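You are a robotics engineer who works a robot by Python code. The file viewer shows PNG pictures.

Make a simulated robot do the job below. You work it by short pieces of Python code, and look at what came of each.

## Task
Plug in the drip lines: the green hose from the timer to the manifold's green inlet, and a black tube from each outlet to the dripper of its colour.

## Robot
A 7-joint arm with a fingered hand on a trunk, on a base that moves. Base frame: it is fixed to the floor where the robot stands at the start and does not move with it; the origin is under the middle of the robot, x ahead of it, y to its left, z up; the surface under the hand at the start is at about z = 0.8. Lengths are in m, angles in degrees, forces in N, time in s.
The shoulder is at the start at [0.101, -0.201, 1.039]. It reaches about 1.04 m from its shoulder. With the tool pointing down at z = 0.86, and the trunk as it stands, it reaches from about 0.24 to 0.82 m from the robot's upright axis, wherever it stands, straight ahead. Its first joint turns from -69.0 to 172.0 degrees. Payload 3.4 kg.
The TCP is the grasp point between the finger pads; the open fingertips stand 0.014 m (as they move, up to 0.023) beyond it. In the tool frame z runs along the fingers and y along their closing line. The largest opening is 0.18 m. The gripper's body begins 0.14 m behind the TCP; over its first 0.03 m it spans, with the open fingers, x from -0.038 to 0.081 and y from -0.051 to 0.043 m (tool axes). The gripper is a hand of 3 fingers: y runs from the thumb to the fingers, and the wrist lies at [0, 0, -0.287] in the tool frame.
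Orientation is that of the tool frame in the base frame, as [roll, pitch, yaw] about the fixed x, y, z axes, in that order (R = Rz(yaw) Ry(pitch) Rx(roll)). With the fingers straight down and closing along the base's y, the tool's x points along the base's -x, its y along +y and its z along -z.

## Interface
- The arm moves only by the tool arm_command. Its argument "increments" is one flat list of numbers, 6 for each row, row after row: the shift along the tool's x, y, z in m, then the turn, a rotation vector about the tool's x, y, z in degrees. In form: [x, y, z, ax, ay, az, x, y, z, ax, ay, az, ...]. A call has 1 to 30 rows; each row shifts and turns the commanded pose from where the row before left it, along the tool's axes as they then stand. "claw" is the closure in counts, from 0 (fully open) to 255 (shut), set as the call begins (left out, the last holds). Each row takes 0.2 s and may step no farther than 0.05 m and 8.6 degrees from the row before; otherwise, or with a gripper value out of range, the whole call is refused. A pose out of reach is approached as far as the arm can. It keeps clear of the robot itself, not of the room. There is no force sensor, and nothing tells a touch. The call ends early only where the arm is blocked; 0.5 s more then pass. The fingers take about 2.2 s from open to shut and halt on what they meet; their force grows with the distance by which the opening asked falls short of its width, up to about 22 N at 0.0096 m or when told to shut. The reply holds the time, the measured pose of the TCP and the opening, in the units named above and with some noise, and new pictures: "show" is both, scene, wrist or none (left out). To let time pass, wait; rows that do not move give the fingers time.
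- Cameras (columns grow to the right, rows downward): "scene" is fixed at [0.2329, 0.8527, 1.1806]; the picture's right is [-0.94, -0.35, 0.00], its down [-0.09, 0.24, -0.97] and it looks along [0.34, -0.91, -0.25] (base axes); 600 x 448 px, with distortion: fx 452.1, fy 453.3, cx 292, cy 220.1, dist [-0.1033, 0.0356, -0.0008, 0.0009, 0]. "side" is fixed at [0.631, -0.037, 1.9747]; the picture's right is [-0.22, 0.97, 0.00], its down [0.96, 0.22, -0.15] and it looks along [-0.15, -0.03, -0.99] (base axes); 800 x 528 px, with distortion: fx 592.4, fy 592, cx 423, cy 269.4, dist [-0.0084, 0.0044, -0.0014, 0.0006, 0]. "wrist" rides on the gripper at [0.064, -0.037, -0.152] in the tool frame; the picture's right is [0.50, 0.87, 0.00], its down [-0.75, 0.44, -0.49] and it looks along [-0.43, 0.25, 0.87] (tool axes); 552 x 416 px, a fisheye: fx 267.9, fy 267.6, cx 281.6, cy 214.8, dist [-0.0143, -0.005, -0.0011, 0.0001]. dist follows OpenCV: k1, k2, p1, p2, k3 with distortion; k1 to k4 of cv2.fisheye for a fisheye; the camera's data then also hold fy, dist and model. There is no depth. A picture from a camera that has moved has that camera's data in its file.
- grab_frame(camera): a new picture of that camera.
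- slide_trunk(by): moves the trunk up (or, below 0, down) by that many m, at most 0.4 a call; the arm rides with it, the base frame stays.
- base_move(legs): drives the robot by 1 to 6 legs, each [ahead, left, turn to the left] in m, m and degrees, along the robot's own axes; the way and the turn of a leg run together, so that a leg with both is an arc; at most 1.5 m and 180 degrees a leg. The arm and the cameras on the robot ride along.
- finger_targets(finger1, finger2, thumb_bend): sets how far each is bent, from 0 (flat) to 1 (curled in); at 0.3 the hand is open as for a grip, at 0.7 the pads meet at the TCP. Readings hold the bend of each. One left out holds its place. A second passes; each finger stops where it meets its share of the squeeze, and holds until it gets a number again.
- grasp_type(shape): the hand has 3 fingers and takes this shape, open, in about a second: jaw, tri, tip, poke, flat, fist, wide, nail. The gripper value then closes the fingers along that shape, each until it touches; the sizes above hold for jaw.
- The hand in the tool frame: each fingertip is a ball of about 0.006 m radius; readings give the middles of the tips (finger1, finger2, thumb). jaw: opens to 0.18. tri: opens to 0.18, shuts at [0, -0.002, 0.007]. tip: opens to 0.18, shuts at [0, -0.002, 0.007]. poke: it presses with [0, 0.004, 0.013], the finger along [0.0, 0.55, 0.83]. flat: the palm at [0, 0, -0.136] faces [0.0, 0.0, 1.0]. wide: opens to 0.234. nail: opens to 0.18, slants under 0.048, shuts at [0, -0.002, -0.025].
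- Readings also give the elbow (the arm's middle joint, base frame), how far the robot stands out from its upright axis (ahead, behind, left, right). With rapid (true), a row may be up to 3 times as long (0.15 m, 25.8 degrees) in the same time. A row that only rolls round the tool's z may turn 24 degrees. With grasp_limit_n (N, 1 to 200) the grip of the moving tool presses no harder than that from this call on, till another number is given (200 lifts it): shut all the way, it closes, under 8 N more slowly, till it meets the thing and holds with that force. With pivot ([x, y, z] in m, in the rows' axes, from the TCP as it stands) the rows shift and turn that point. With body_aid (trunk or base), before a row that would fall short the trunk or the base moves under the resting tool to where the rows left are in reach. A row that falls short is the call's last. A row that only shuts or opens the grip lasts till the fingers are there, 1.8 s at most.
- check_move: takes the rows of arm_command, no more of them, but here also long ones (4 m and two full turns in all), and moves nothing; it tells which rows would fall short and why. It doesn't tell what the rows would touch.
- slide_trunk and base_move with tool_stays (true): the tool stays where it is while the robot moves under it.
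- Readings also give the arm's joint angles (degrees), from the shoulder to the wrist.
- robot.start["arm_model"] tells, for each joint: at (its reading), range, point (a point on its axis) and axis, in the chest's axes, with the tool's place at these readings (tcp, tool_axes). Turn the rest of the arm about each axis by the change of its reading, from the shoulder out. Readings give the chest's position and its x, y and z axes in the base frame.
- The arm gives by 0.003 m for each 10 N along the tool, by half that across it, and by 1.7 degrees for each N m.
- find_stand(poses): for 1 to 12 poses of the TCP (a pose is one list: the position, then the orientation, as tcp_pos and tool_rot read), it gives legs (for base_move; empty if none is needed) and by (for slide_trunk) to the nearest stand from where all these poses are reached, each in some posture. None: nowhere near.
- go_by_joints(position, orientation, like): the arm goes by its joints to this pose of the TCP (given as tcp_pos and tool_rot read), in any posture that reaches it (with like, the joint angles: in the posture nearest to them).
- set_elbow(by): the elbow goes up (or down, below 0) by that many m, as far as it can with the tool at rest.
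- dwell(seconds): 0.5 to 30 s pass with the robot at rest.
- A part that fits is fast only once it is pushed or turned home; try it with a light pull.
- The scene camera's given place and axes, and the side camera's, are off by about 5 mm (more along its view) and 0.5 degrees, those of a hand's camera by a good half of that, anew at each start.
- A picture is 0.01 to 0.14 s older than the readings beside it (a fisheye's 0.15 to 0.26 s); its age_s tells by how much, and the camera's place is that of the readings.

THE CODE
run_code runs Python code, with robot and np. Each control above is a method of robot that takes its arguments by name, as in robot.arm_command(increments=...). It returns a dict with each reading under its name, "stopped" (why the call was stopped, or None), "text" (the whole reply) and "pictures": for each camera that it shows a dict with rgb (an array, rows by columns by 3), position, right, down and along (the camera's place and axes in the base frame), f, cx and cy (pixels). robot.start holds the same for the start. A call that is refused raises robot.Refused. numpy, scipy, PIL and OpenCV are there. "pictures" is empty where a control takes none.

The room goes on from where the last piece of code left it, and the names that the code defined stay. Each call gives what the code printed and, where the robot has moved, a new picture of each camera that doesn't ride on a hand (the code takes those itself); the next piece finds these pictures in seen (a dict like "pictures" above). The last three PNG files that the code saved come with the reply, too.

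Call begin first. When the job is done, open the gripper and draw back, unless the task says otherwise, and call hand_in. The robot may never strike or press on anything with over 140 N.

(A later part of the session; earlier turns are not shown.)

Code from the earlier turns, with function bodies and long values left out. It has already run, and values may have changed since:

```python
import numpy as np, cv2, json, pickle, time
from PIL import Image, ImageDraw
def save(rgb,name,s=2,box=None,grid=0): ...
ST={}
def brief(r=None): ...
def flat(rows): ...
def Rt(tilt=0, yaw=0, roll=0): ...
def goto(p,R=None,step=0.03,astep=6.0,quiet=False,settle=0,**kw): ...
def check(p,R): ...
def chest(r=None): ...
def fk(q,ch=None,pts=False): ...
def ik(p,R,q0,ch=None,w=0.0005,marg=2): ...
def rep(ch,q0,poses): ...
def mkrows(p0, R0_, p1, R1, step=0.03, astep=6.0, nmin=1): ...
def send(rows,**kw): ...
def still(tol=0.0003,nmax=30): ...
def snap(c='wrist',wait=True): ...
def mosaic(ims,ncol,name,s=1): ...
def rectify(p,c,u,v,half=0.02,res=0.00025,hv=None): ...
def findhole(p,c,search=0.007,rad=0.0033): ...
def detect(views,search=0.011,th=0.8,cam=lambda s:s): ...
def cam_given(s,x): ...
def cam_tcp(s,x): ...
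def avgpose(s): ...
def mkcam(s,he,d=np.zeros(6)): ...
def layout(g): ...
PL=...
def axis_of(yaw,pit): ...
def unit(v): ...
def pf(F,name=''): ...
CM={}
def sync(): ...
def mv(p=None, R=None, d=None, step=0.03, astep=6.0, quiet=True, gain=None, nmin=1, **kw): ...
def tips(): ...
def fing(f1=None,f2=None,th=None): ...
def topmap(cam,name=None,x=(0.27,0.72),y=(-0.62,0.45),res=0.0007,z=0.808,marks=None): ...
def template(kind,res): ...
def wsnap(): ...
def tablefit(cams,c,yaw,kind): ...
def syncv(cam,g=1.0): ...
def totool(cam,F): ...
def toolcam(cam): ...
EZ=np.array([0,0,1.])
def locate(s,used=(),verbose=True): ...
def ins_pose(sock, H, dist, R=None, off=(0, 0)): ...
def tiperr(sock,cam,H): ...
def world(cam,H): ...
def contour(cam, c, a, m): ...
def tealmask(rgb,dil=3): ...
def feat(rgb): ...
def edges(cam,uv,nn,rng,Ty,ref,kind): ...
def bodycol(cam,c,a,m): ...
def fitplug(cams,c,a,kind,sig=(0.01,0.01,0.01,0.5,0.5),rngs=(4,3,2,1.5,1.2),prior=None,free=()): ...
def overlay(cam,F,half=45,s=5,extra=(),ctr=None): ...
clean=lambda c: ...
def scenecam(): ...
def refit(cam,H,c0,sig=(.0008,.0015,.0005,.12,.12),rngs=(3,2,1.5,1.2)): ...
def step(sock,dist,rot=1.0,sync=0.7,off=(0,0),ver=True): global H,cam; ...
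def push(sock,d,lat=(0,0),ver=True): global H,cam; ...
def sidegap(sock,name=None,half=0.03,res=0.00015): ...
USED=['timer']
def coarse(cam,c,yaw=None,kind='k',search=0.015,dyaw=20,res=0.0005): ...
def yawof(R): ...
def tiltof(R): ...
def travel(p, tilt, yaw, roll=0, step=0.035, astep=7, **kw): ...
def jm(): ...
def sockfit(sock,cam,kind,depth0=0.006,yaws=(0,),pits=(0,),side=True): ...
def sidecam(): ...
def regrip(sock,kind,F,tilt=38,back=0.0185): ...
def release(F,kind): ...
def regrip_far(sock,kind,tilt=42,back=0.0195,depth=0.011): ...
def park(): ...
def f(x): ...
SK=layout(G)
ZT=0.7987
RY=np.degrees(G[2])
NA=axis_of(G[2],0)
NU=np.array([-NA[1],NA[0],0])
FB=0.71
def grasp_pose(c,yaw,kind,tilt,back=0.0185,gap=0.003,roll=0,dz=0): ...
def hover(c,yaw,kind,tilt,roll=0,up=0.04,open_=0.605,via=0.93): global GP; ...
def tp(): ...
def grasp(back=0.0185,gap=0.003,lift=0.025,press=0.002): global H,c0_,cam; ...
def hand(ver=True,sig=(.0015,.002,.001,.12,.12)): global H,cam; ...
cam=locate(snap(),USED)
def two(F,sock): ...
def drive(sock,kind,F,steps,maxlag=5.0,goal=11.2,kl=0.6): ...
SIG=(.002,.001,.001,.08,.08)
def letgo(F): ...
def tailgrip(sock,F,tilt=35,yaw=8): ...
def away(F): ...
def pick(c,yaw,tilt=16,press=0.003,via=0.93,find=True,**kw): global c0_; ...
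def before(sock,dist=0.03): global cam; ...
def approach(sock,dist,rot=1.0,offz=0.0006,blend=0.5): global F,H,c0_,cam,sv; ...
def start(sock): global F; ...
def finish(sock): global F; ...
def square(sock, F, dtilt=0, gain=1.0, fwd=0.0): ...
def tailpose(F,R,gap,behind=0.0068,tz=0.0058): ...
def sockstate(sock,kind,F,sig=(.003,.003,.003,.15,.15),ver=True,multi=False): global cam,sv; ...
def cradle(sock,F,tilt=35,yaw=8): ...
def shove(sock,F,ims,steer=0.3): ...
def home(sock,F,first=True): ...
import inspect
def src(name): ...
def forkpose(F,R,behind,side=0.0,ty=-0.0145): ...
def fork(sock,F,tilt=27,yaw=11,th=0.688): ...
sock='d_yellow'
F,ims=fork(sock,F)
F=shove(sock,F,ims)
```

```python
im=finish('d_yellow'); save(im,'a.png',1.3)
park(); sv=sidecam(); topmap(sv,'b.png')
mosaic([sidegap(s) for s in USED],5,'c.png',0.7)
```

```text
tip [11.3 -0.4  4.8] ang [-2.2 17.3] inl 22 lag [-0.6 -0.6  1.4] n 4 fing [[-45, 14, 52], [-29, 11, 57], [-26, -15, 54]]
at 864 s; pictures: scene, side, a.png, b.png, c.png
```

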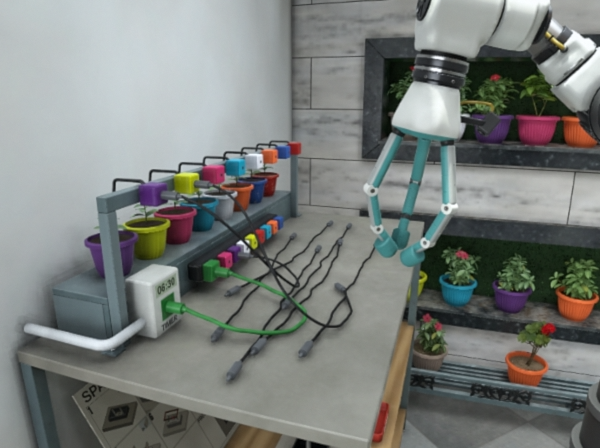

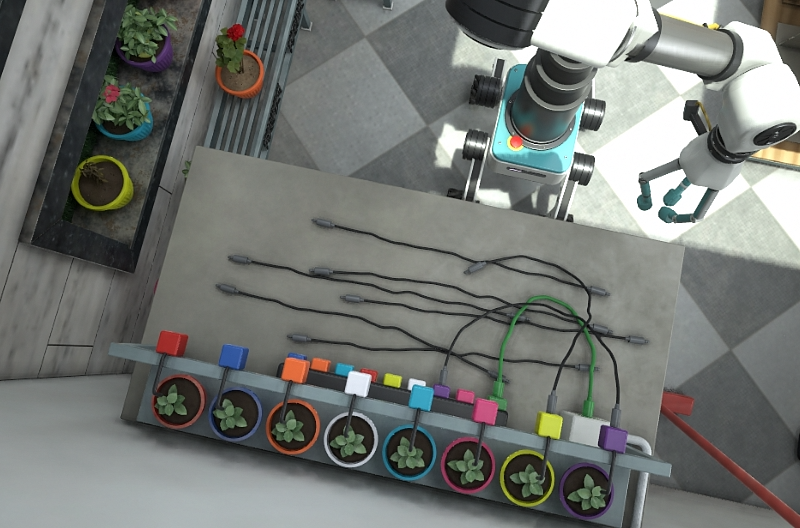

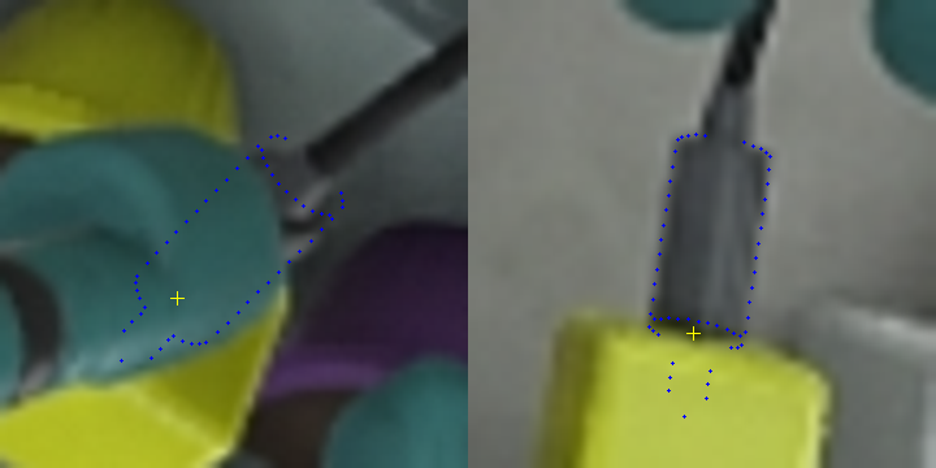

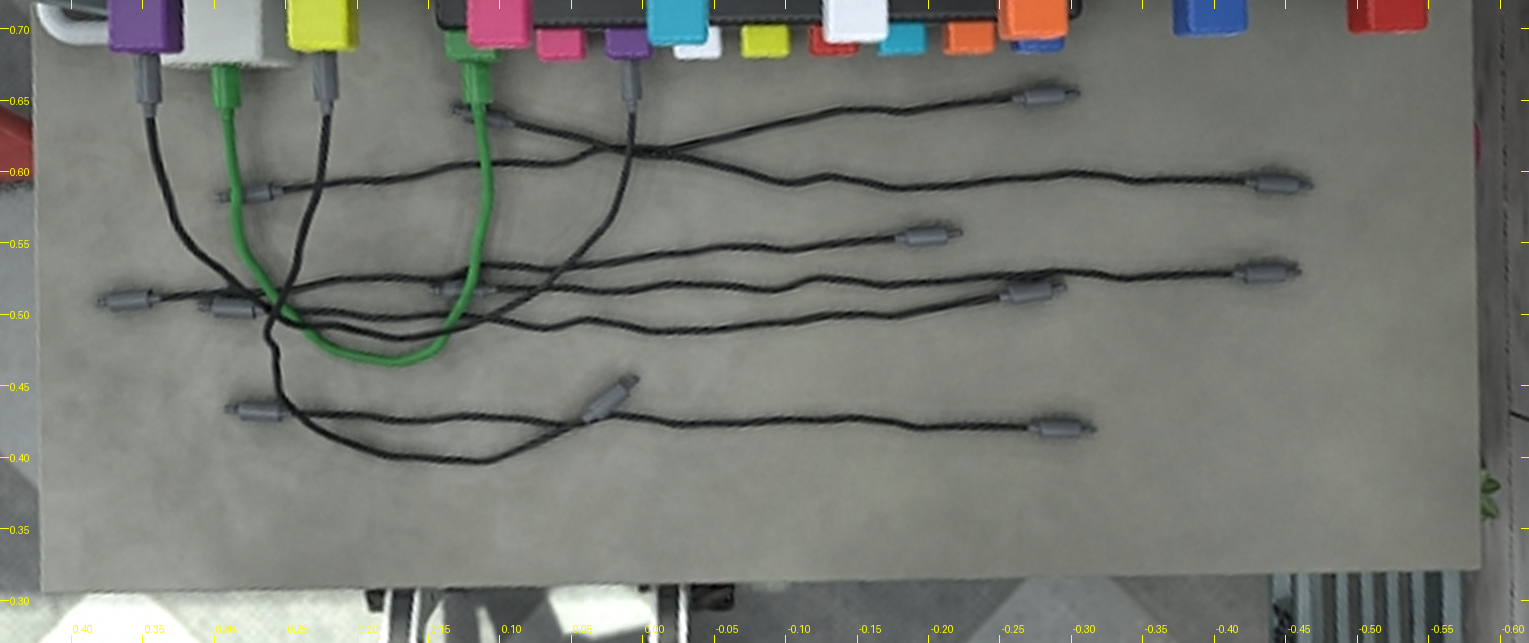

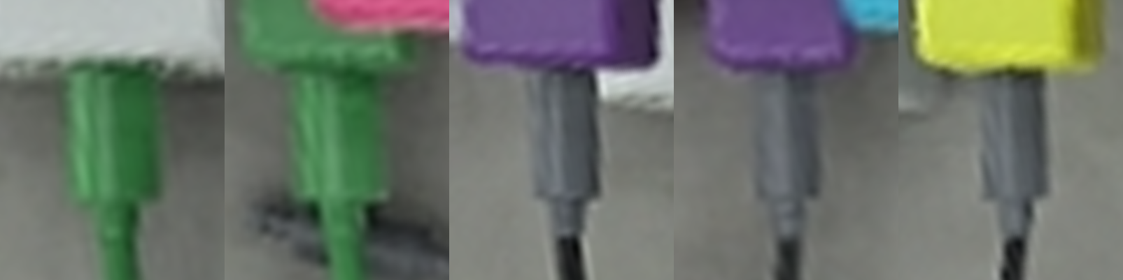

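```python
fing(FB,FB,FB)
travel([0.447,-0.028,0.93],0,-48)
mv([0.447,-0.028,0.84],step=0.02); cam=wsnap(); syncv(cam); print(jm(),tp())
Image.fromarray(rectify(cam,[0.44,0.0,ZT+0.004],[0,-1,0],[-1,0,0],0.08,0.0003,0.07)).save('a.png')
Image.fromarray(cam['rgb']).save('b.png')
```

```text
(array([ 119.5,   41. , -125.1,  120.6,   96.8,  -65.2,   30.7]), np.float64(21.900000000000006)) [4.6, 3.2, 7.3, -5.0, 3.1, 6.5, -0.4, -5.8, 7.3]
at 872 s; pictures: scene, side, a.png, b.png
```

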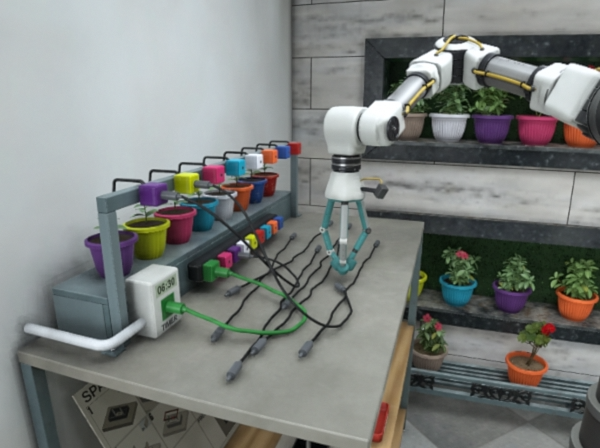

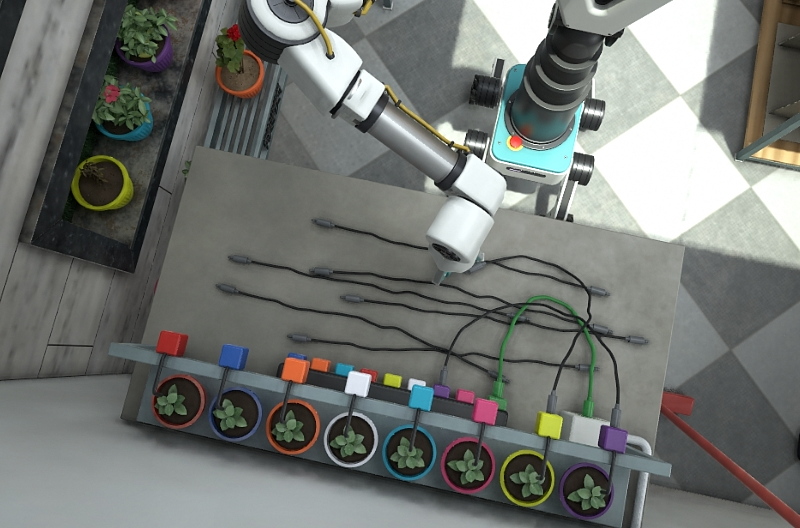

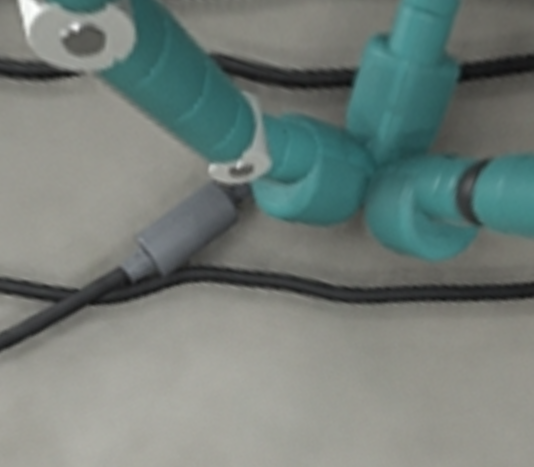

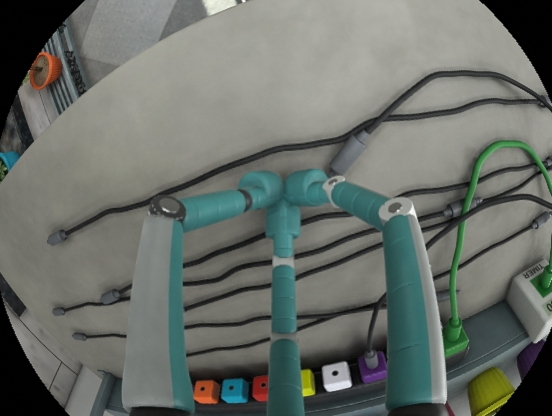

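```python
mv([0.447,-0.022,ZT+0.022],step=0.008,gain=0); mv([0.447,-0.022,ZT+0.0150],step=0.004,gain=0)
c=wsnap(); print((c['tp2']-CM['p'])*1000)
mv([0.425,-0.012,ZT+0.0150],step=0.008,gain=0); mv([0.395,0.005,ZT+0.0150],step=0.008,gain=0)
c=wsnap(); print((c['tp2']-CM['p'])*1000)
mv(d=[0.004,0,0.03],step=0.01,gain=0); mv([0.44,-0.03,0.87],step=0.02); cam=wsnap()
Image.fromarray(rectify(cam,[0.44,0.0,ZT+0.004],[0,-1,0],[-1,0,0],0.1,0.0003,0.09)).save('a.png')
```

```text
[0.0031 1.16   1.0648]
[0.7624 0.7702 0.3291]
at 881 s; pictures: scene, side, a.png
```

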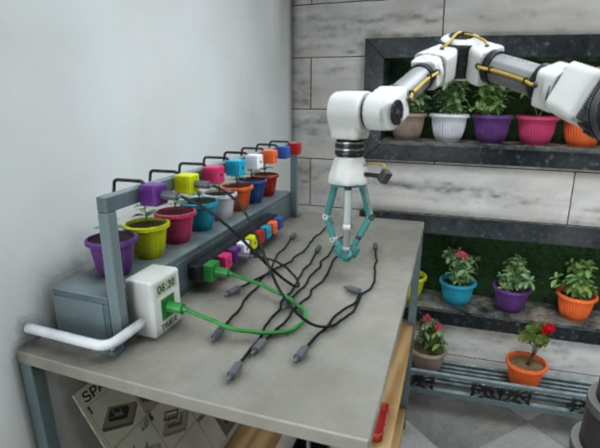

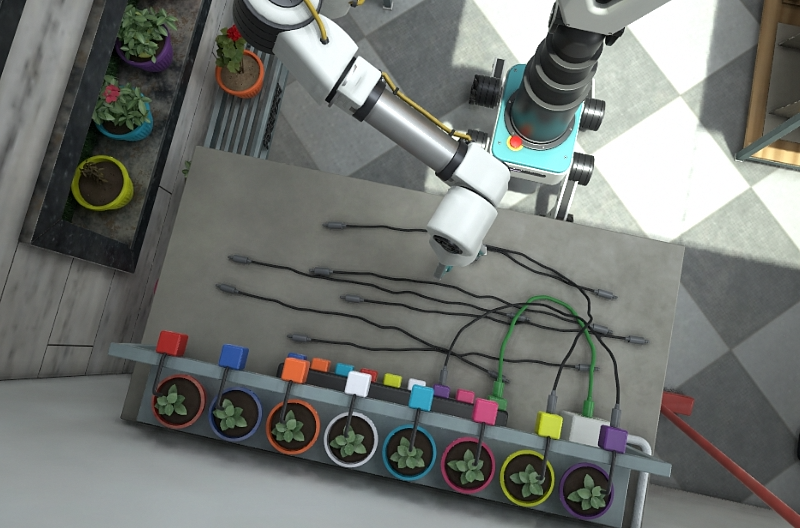

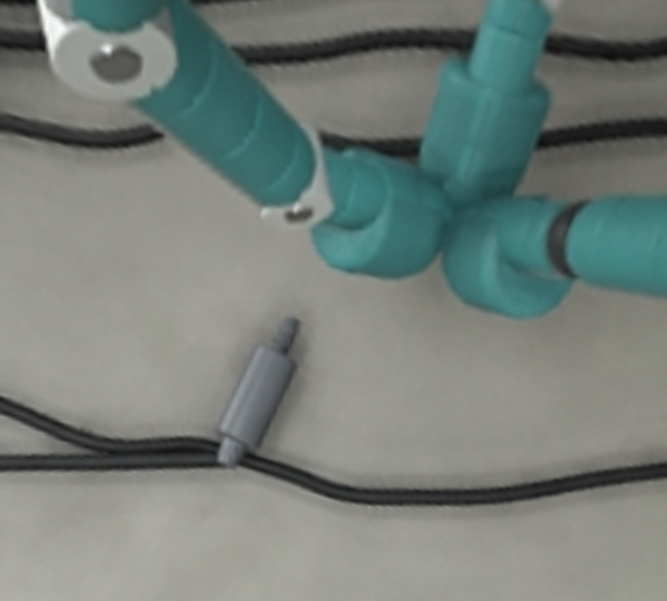

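```python
sc,c,yw=coarse(clean(cam),[0.411,0.0225],-25,'k',search=0.008,dyaw=14); print(sc,c,yw)
pick(c[:2],yw,tilt=16,via=0.88,find=False,open_=0.61)
```

```text
0.09134766459465027 [0.41   0.023  0.8055] -25.0
hover c [0.4098 0.023  0.8055] yaw -25.0 pit -0.1 sd [0.17 0.07 0.2 ] [0.4 0.4] inl 40
score 0.089 shift [-0.2  0.   0. ] J (array([ 120.3,   31.7, -125.7,  136. ,   75.5,  -69.5,   38.8]), np.float64(8.0)) elbow [0.281, -0.2505, 1.2954]
down lag [ 0.8 -0.3  0.3]
in tool [ -4.9 -12.1  13.7] [-0.962 -0.006  0.274] inl 25 tips [4.6, 3.2, 7.3, -5.1, 2.0, 5.8, -0.6, -26.0, 7.3]
press lag [0.8 1.8 1.6] [4.9, 1.9, 6.2, -5.8, 1.2, 6.2, -0.2, -26.4, 6.8]
closed c [-0.006  -0.0092  0.0127] yaw -181.7 pit 14.9 sd [0.46 0.18 0.92] [0.4 0.6] inl 20
lag [-0.1  0.3  2.7] tips [5.3, 3.4, 6.0, -4.5, 2.8, 6.0, 0.3, -22.8, 9.0]
lifted c [-0.0059 -0.0089  0.0126] yaw 178.1 pit 14.7 sd [0.43 0.17 0.88] [0.4 0.5] inl 23
tips [5.3, 3.4, 6.0, -4.5, 2.8, 6.0, 0.4, -20.3, 9.0] [0.7, 0.7, 0.65]
span 23.4
at 896 s; pictures: scene, side, a.png
```

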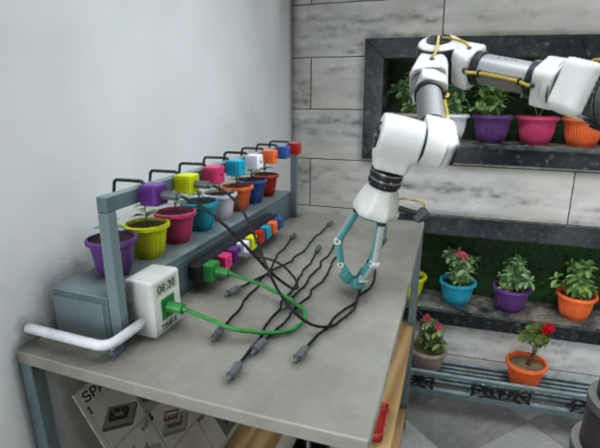

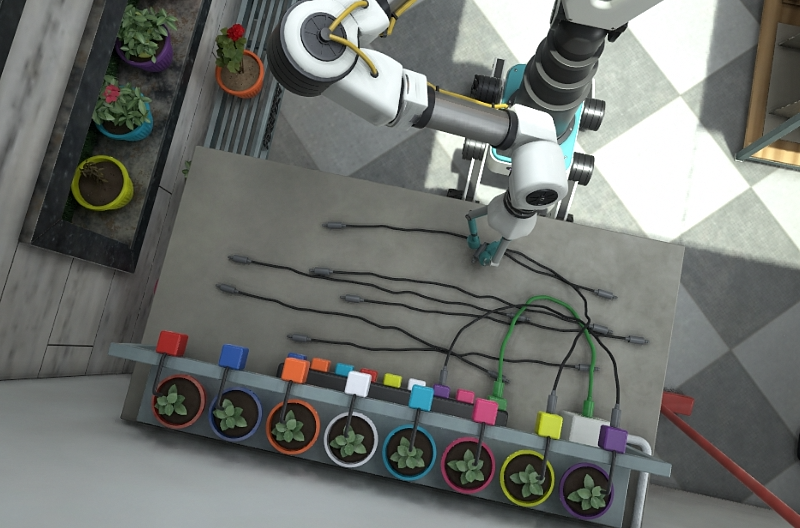

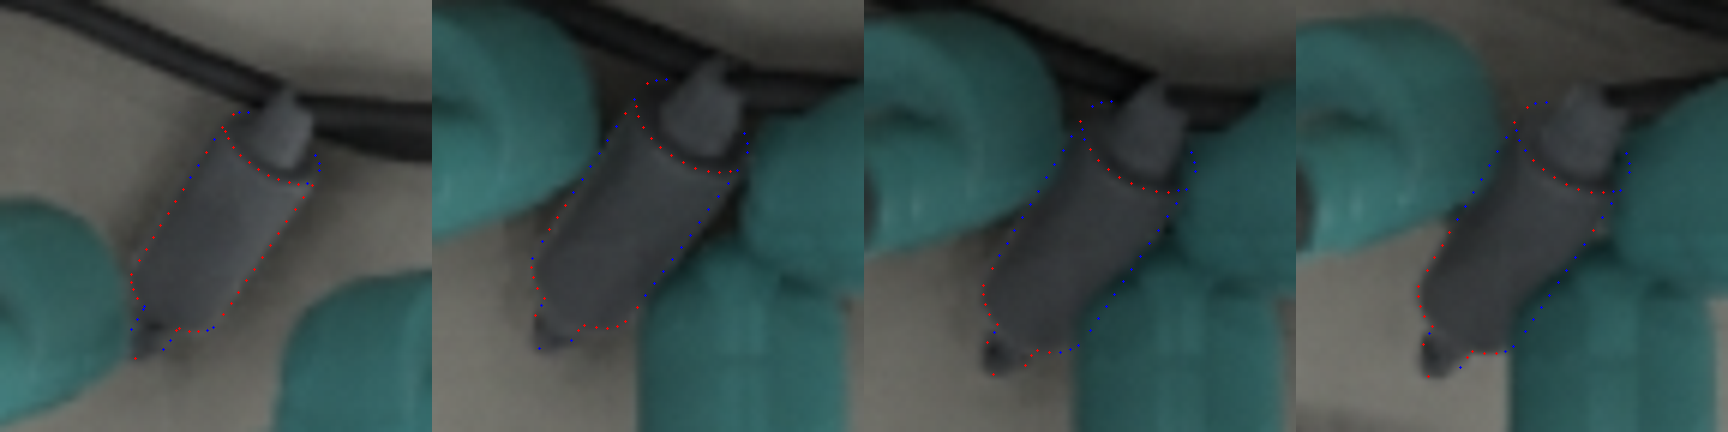

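```python
travel([0.45,-0.04,0.89],16,-20,step=0.02); i1=hand()
travel([0.57,-0.085,0.875],16,0,step=0.02); i2=hand()
i3=before('m_yellow')
mosaic([i1,i2,i3],3,'a.png'); Image.fromarray(cam['rgb']).save('b.png')
```

```text
H [-6.2 -8.9 12.8] 178.4 14.7 inl 24 [5.3, 3.4, 6.0, -4.5, 2.8, 6.0, 0.4, -20.3, 9.0] Jm 12
H [-6.1 -8.8 12.8] 178.7 14.9 inl 26 [5.3, 3.4, 6.0, -4.5, 2.8, 6.0, 0.4, -20.3, 9.0] Jm 26
H [-6.1 -8.8 12.8] 178.4 15.0 inl 24 [5.3, 3.4, 6.0, -4.5, 2.8, 6.0, 0.4, -20.3, 9.0] Jm 26
H [-5.8 -8.7 12.7] 177.9 15.8 inl 22 [5.3, 3.4, 6.0, -4.5, 2.8, 6.0, 0.4, -20.3, 9.0] Jm 28
before (array([-29.8027,   1.1783,  -0.793 ]), array([ 0.7894, -0.66  ])) 4
at 906 s; pictures: scene, side, a.png, b.png
```

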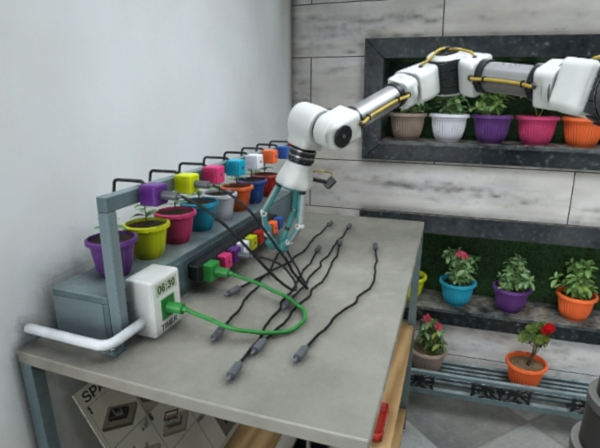

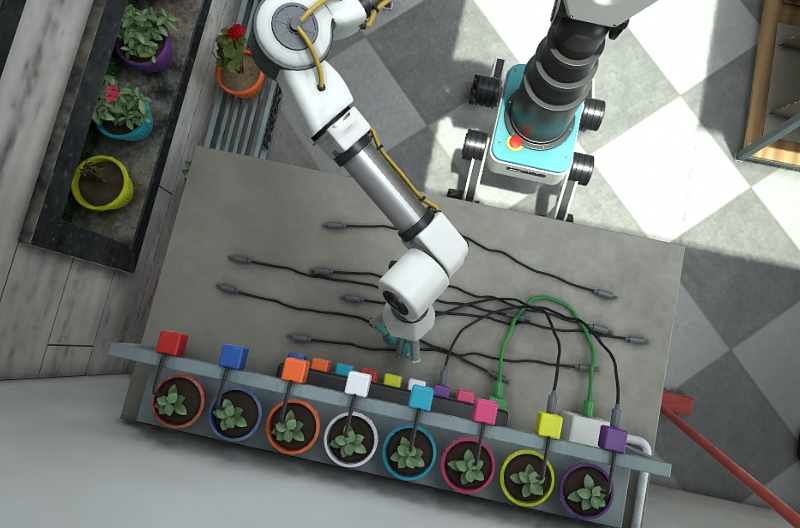

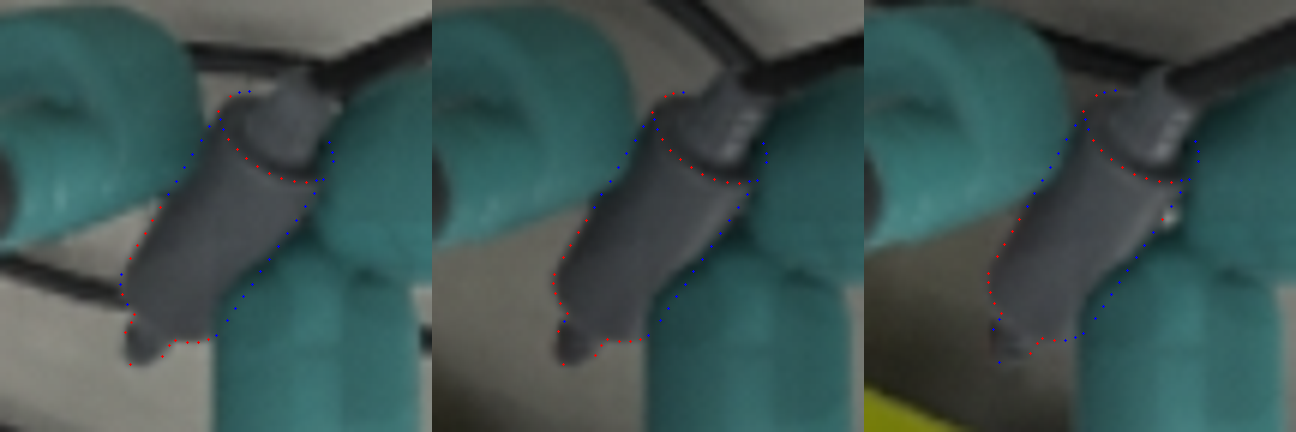

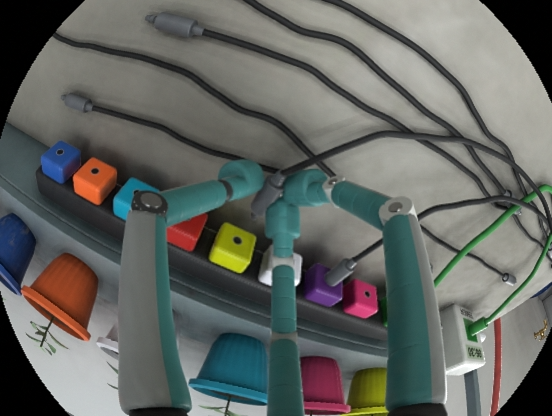

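```python
start('m_yellow')
```

```text
d 12 H [-6.2 -9.  12.6] 179.3 14.6 inl 23 tip [-11.4  -1.2   1.3] [-1.6  1.2] | two [-11.6  -1.1   1.5] [-1.6  1.2] inl 20 lag [ 0.3 -0.1 -0. ] n 5
d 5 H [-6.1 -9.2 12.4] 178.8 14.4 inl 22 tip [-5.1  0.9  1.2] [-0.2  0.7] | two [-5.1  1.   1.3] [-0.1  0.8] inl 17 lag [-0.1  0.8  0.6] n 5
d 4 H [-6.  -9.1 12.3] 179.0 15.0 inl 21 tip [-4.2 -0.1  0.6] [-0.3  0.2] | two [-3.3  0.1 -0.1] [-0.2  0.7] inl 20 lag [-0.6 -0.1  0.3] n 5
corr [0.6 0.  0.4]
tip [ 2.   0.6 -1.4] ang [0.8 0.9] inl 20 lag [ 0.3 -0.7 -0.1] n 4 fing [[-14, 12, 6], [-5, 11, 8], [-9, -12, 4]]
tip [3.6 0.9 0.4] ang [-4.6  0.9] inl 13 lag [-0.4 -0.4 -0.6] n 4 fing [[-15, 8, 4], [-5, 8, 6], [-8, -15, 2]]
tip [ 1.6  1.4 -0.7] ang [-3.9 -5.3] inl 11 lag [-0.4 -0.1  0.3] n 4 fing [[-11, 9, 1], [-1, 9, 5], [-4, -15, 0]]
tip [ 1.6  0.4 -1.3] ang [-6.1 -6.9] inl 10 lag [-0.3 -0.  -0.6] n 4 fing [[-10, 9, -1], [0, 9, 4], [-1, -14, 0]]
tip [0.9 0.9 0.1] ang [-4.8 -8. ] inl 12 lag [ 0.4 -0.1 -0.4] n 4 fing [[-6, 9, -2], [5, 9, 3], [2, -14, -2]]
tip [ 2.3 -0.   1.3] ang [-1.2  6.4] inl 13 lag [ 0.1 -0.3 -0.3] n 4 fing [[-5, 12, 5], [7, 11, 7], [1, -12, 3]]
at 923 s; pictures: scene, side, a.png
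```

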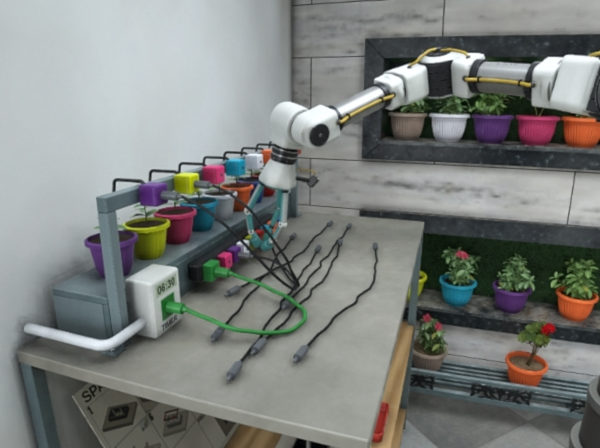

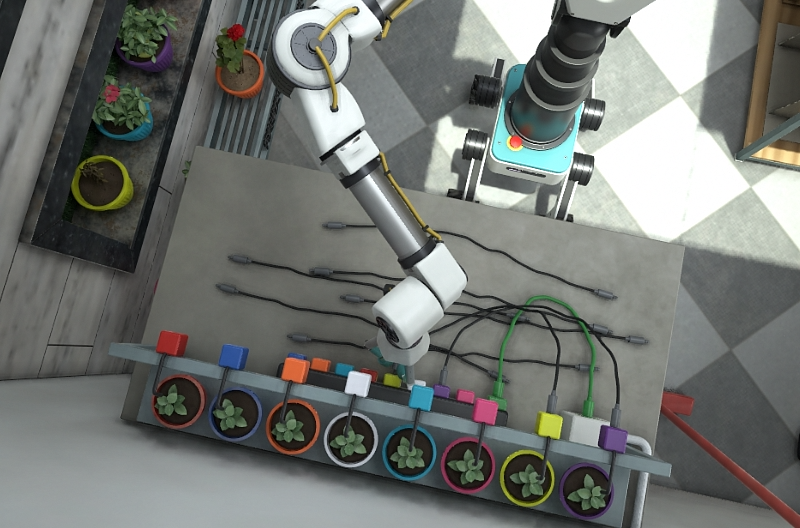

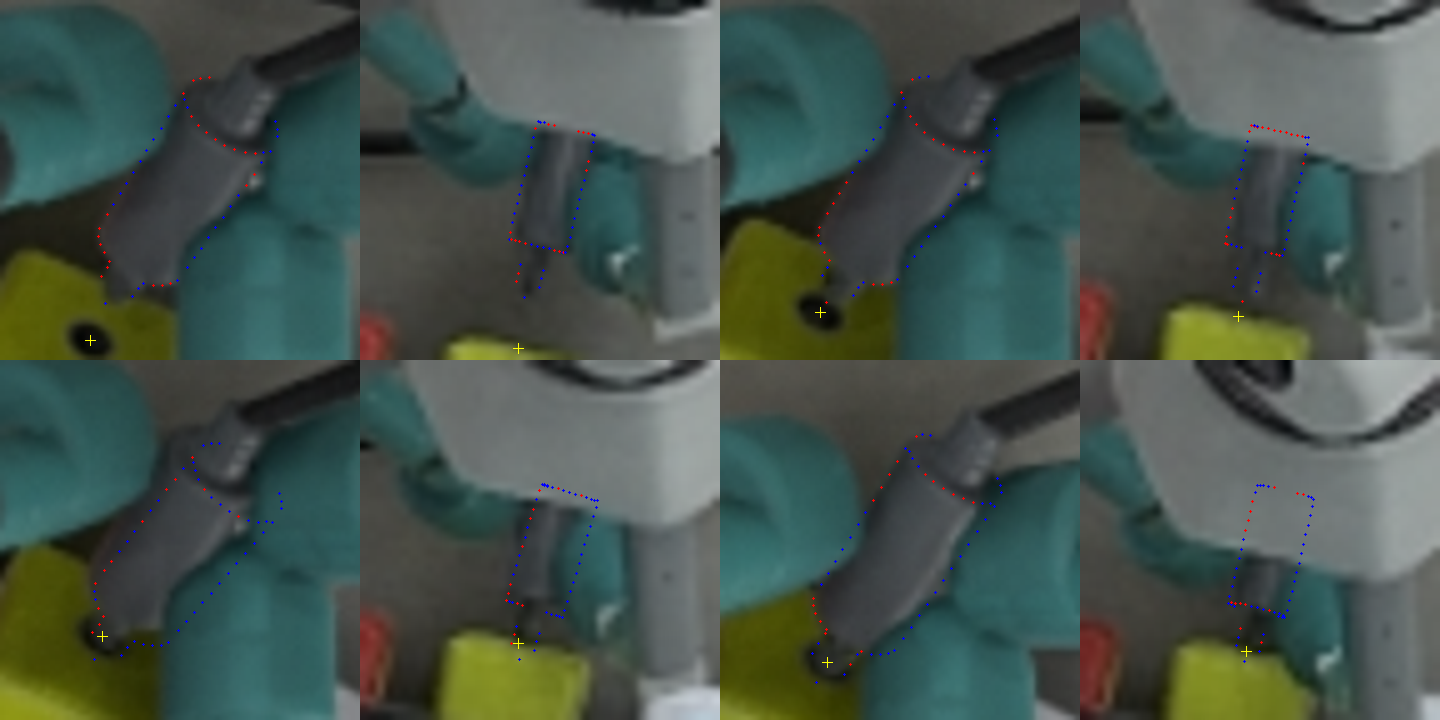

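```python
print(tp(),ST['r']['bend'],(ST['p']-CM['p'])*1000)
F=sockstate('m_yellow','k',F,sig=SIG,multi=True)
print(totool(cam,F), tp())
im=overlay(cam,F,40,10,extra=[SK['m_yellow']])
sc_=scenecam()
save(im,'a.png',1)
Image.fromarray(cam['rgb']).crop((200,130,340,270)).resize((840,840),Image.BICUBIC).save('b.png')
Image.fromarray(sc_['rgb']).crop((200,190,320,290)).resize((960,800),Image.BICUBIC).save('c.png')
```

```text
[6.3, 3.8, 7.0, -5.5, 2.3, 6.6, 0.4, -20.3, 9.0] [0.7, 0.7, 0.65] [ 0.0878 -0.1556 -0.5113]
tip [2.5 0.4 1. ] ang [-0.5  6.7] inl 15 lag [ 0.1 -0.3 -0.3] n 4 fing [[-5, 12, 5], [7, 11, 7], [1, -12, 4]]
(array([ 0.0023, -0.0083,  0.0126]), array([-0.9892,  0.0156,  0.146 ])) [6.3, 3.8, 7.0, -5.5, 2.3, 6.6, 0.4, -20.3, 9.0]
at 923 s; pictures: scene, side, a.png, b.png, c.png
```

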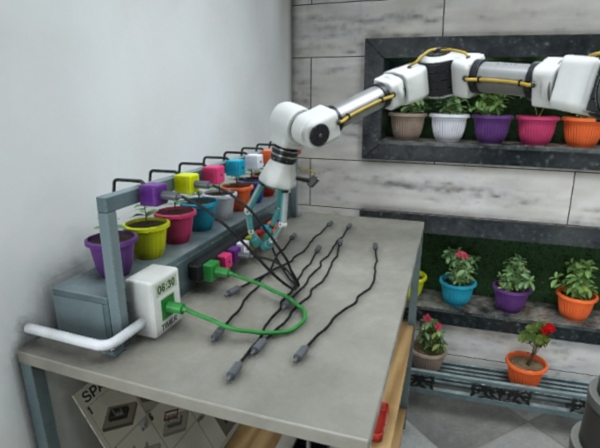

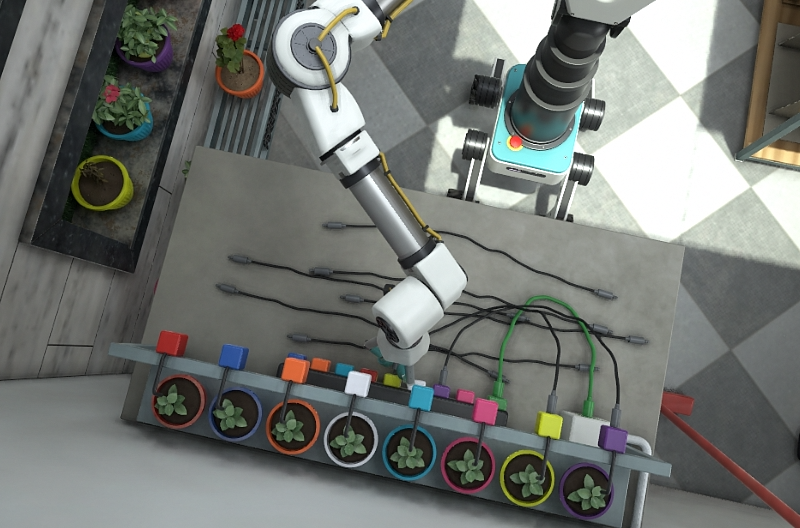

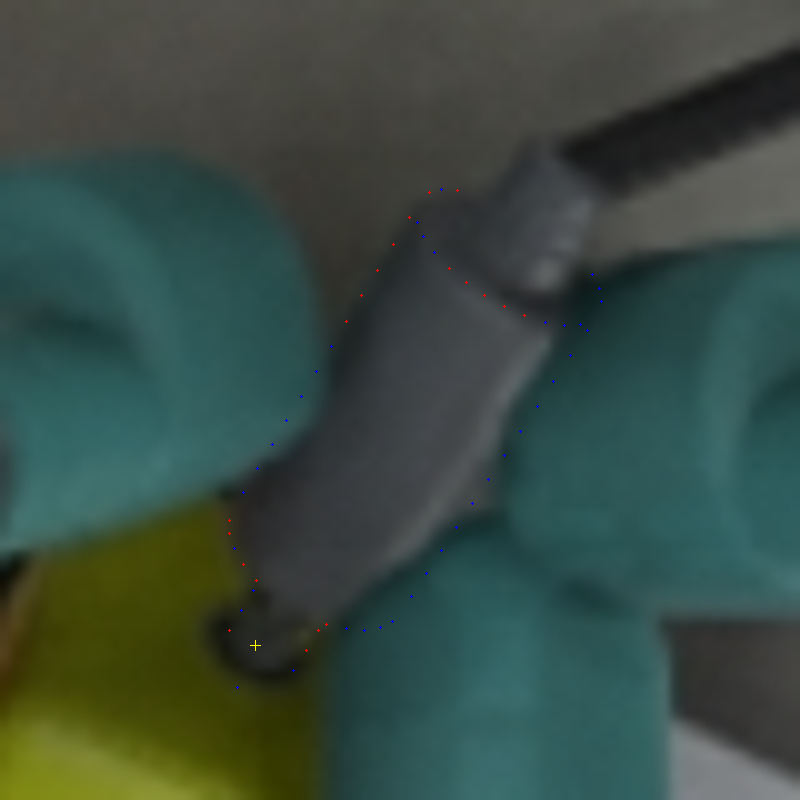

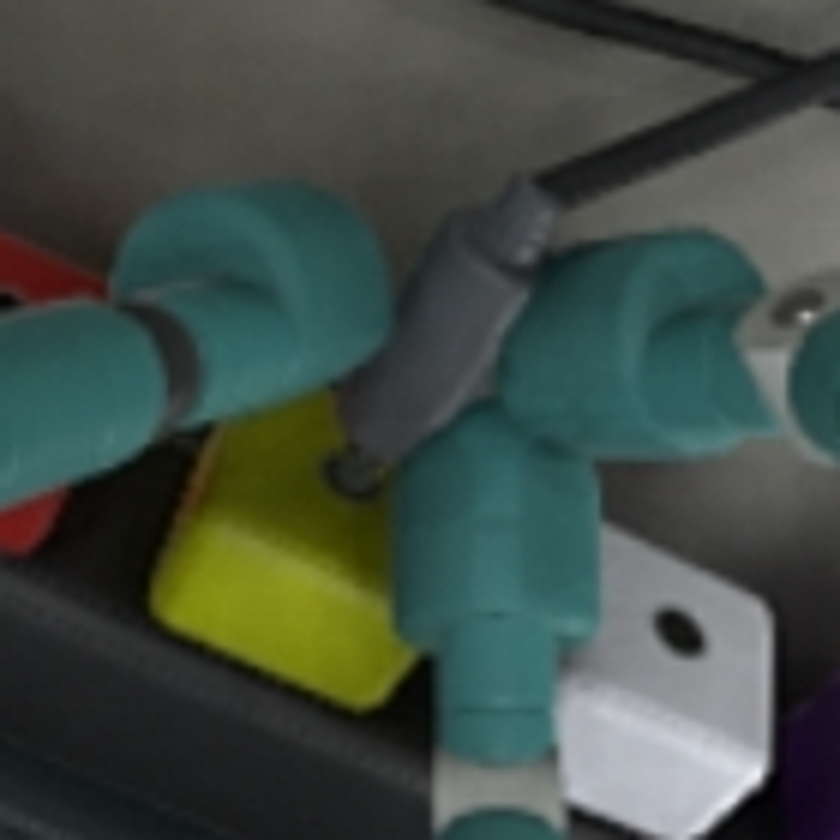

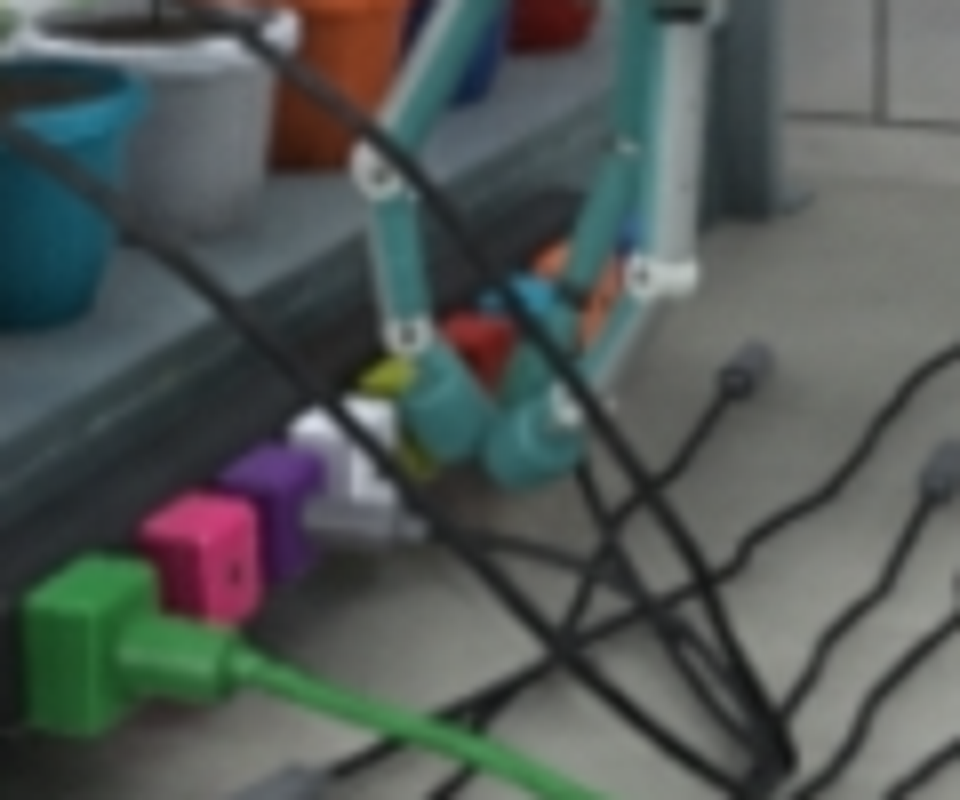

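```python
sock='m_yellow'
fing(th=FB); print(tp(),ST['r']['bend'])
F=sockstate(sock,'k',F,sig=SIG,multi=True); ims=[two(F,sock)]; print(totool(cam,F))
mv(d=EZ*0.0015,nmin=3,gain=0); F=sockstate(sock,'k',F,sig=SIG,multi=True); ims.append(two(F,sock)); print(totool(cam,F))
mosaic(ims,2,'a.png')
```

```text
[5.4, 2.3, 6.0, -5.5, 2.3, 6.6, 0.6, -19.2, 11.1] [0.7, 0.7, 0.67]
tip [3.  0.2 0.2] ang [-0.3  7.3] inl 12 lag [ 0.2 -0.4 -0.1] n 5 fing [[-5, 10, 7], [5, 11, 9], [1, -11, 5]]
(array([ 0.0023, -0.0085,  0.0139]), array([-0.9905,  0.02  ,  0.1357]))
tip [ 2.3 -0.   1. ] ang [0.2 6.1] inl 13 lag [ 0.2 -0.2 -0.8] n 5 fing [[-4, 10, 6], [5, 12, 9], [1, -11, 4]]
(array([ 0.0028, -0.0092,  0.0132]), array([-0.9872,  0.0279,  0.1571]))
at 927 s; pictures: scene, side, a.png
```

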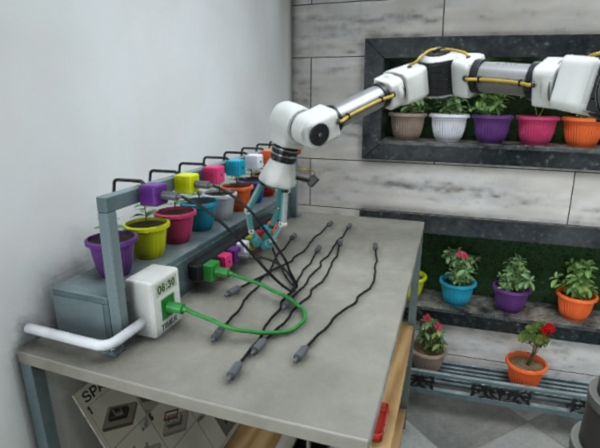

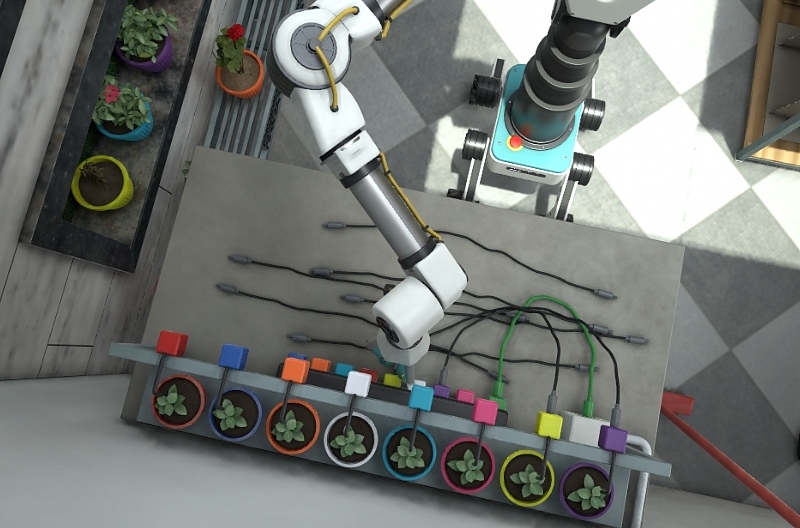

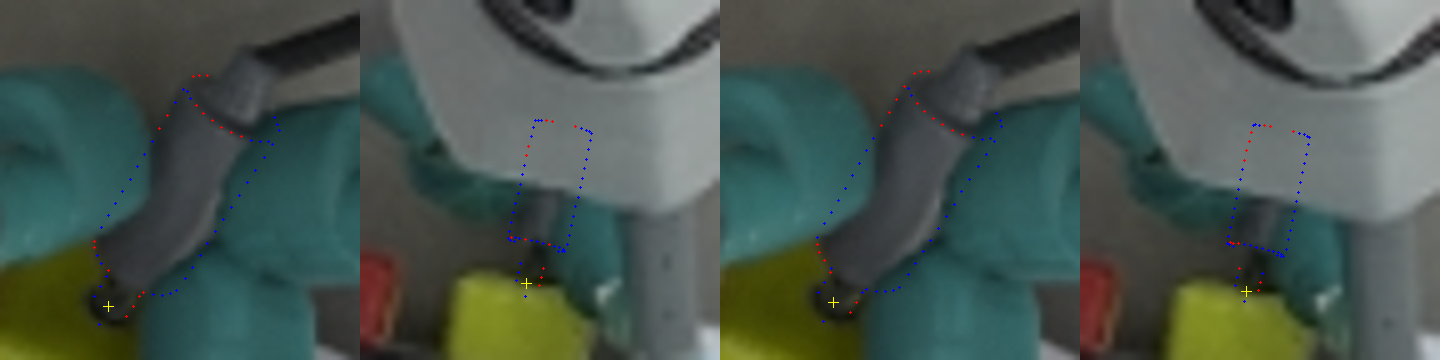

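```python
H=dict(F); H['c'],H['a']=totool(cam,F); c0_=H['c'].copy()
mv(d=-NA*0.012,step=0.002,gain=0); i1=hand()
mv([0.60,-0.08,0.86],step=0.006,gain=0); i2=hand()
mosaic([i1,i2],2,'a.png'); Image.fromarray(cam['rgb']).save('b.png')
```

```text
H [ 2.8 -9.5 13.2] 174.7 10.3 inl 16 [6.3, 1.0, 6.5, -3.2, 2.6, 5.4, 0.9, -19.8, 9.5] Jm 30
H [ 2.9 -9.3 13.4] 173.4 11.2 inl 16 [6.5, 0.0, 5.4, -3.2, 2.6, 5.4, 0.9, -19.8, 9.5] Jm 27
at 932 s; pictures: scene, side, a.png, b.png
```

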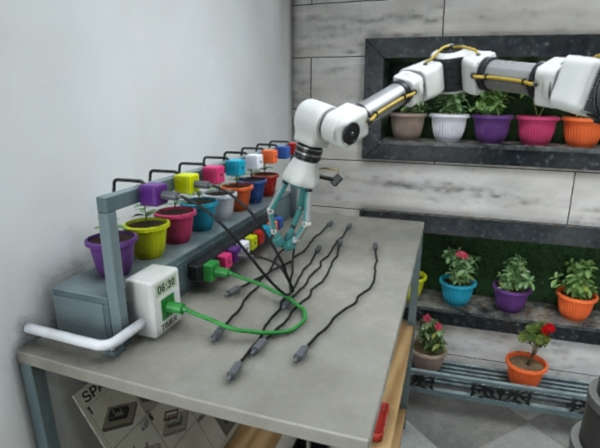

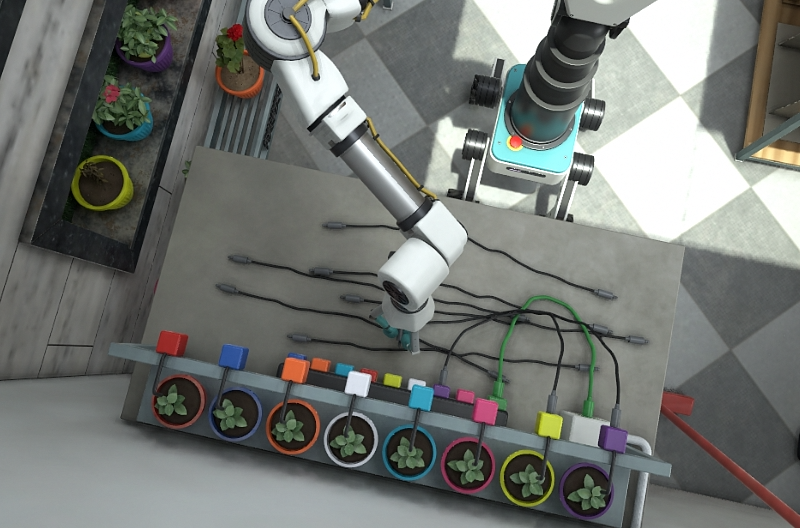

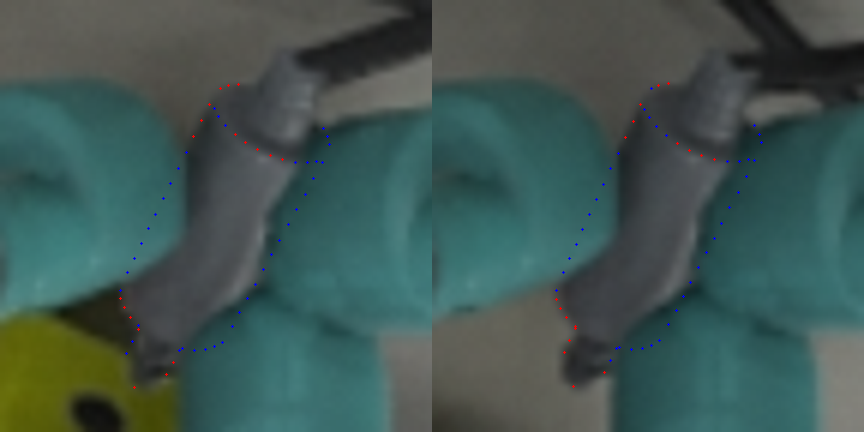

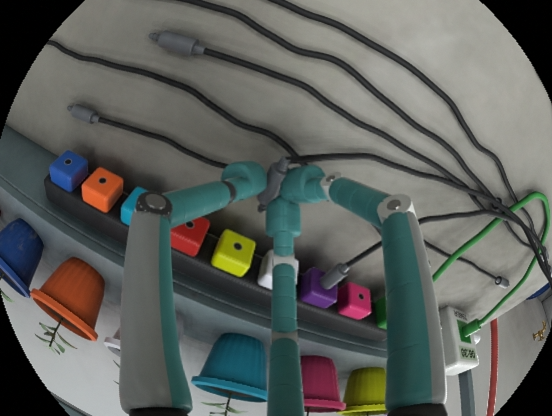

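```python
def lay(c,yaw,tilt=None,via=0.845,step=0.012):
    tilt=H['pit'] if tilt is None else tilt
    R=Rt(tilt,yaw); p=np.array([c[0],c[1],ZT+PL['k']['R']])-R@H['c']
    travel([p[0],p[1],via],tilt,yaw,step=step,astep=4); im=hand()
    p=np.array([c[0],c[1],ZT+PL['k']['R']])-CM['R']@H['c']
    mv(p+[0,0,0.006],step=0.008,gain=0); mv(p+[0,0,-0.0005],step=0.003,gain=0)
    fing(th=0.61); mv(d=CM['R']@[0,0.003,0],nmin=2,gain=0); mv(d=[0,0,0.04],step=0.012,gain=0)
    return im
lay([0.452,-0.055],-70,tilt=12)
cam=wsnap(); Image.fromarray(rectify(cam,[0.45,-0.04,ZT+0.004],[0,-1,0],[-1,0,0],0.1,0.0003,0.09)).save('a.png')
```

```text
H [ 3.2 -9.3 13.5] 172.2 11.7 inl 15 [6.5, 0.0, 5.4, -2.1, 2.1, 5.7, 0.9, -19.8, 9.5] Jm 25
at 945 s; pictures: scene, side, a.png
```

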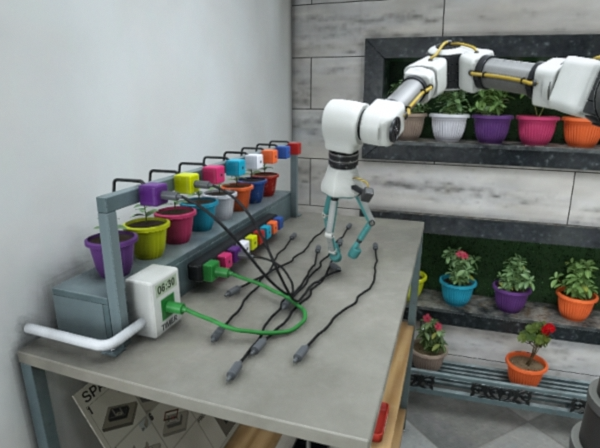

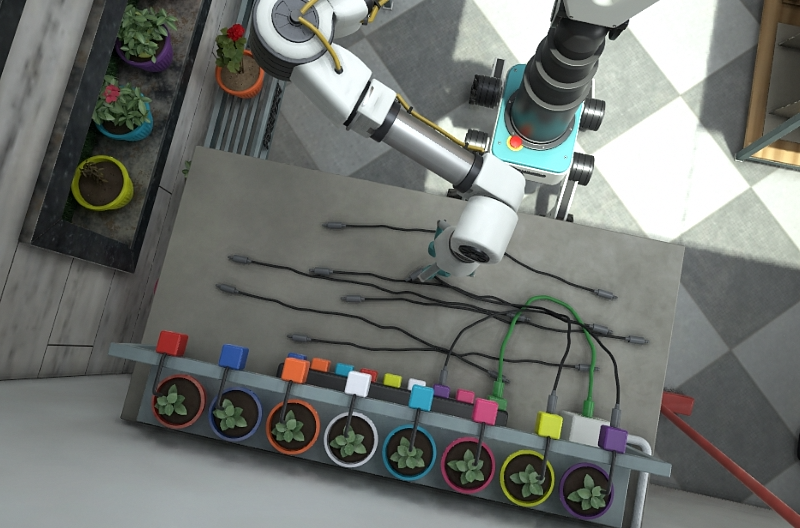

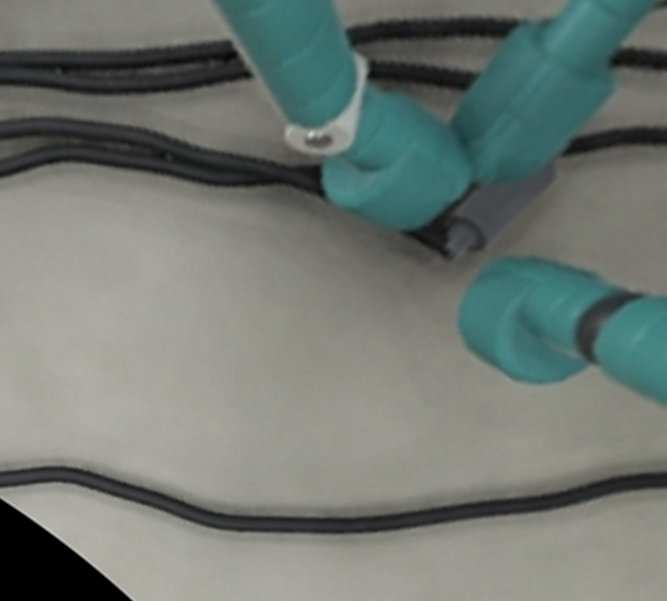

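```python
travel([0.44,-0.15,0.90],12,-70); cam=wsnap()
Image.fromarray(rectify(cam,[0.47,-0.05,ZT+0.004],[0,-1,0],[-1,0,0],0.1,0.00025,0.07)).save('a.png')
Image.fromarray(cam['rgb']).resize((1104,832),Image.BICUBIC).save('b.png')
```

```text
at 948 s; pictures: scene, side, a.png, b.png
```

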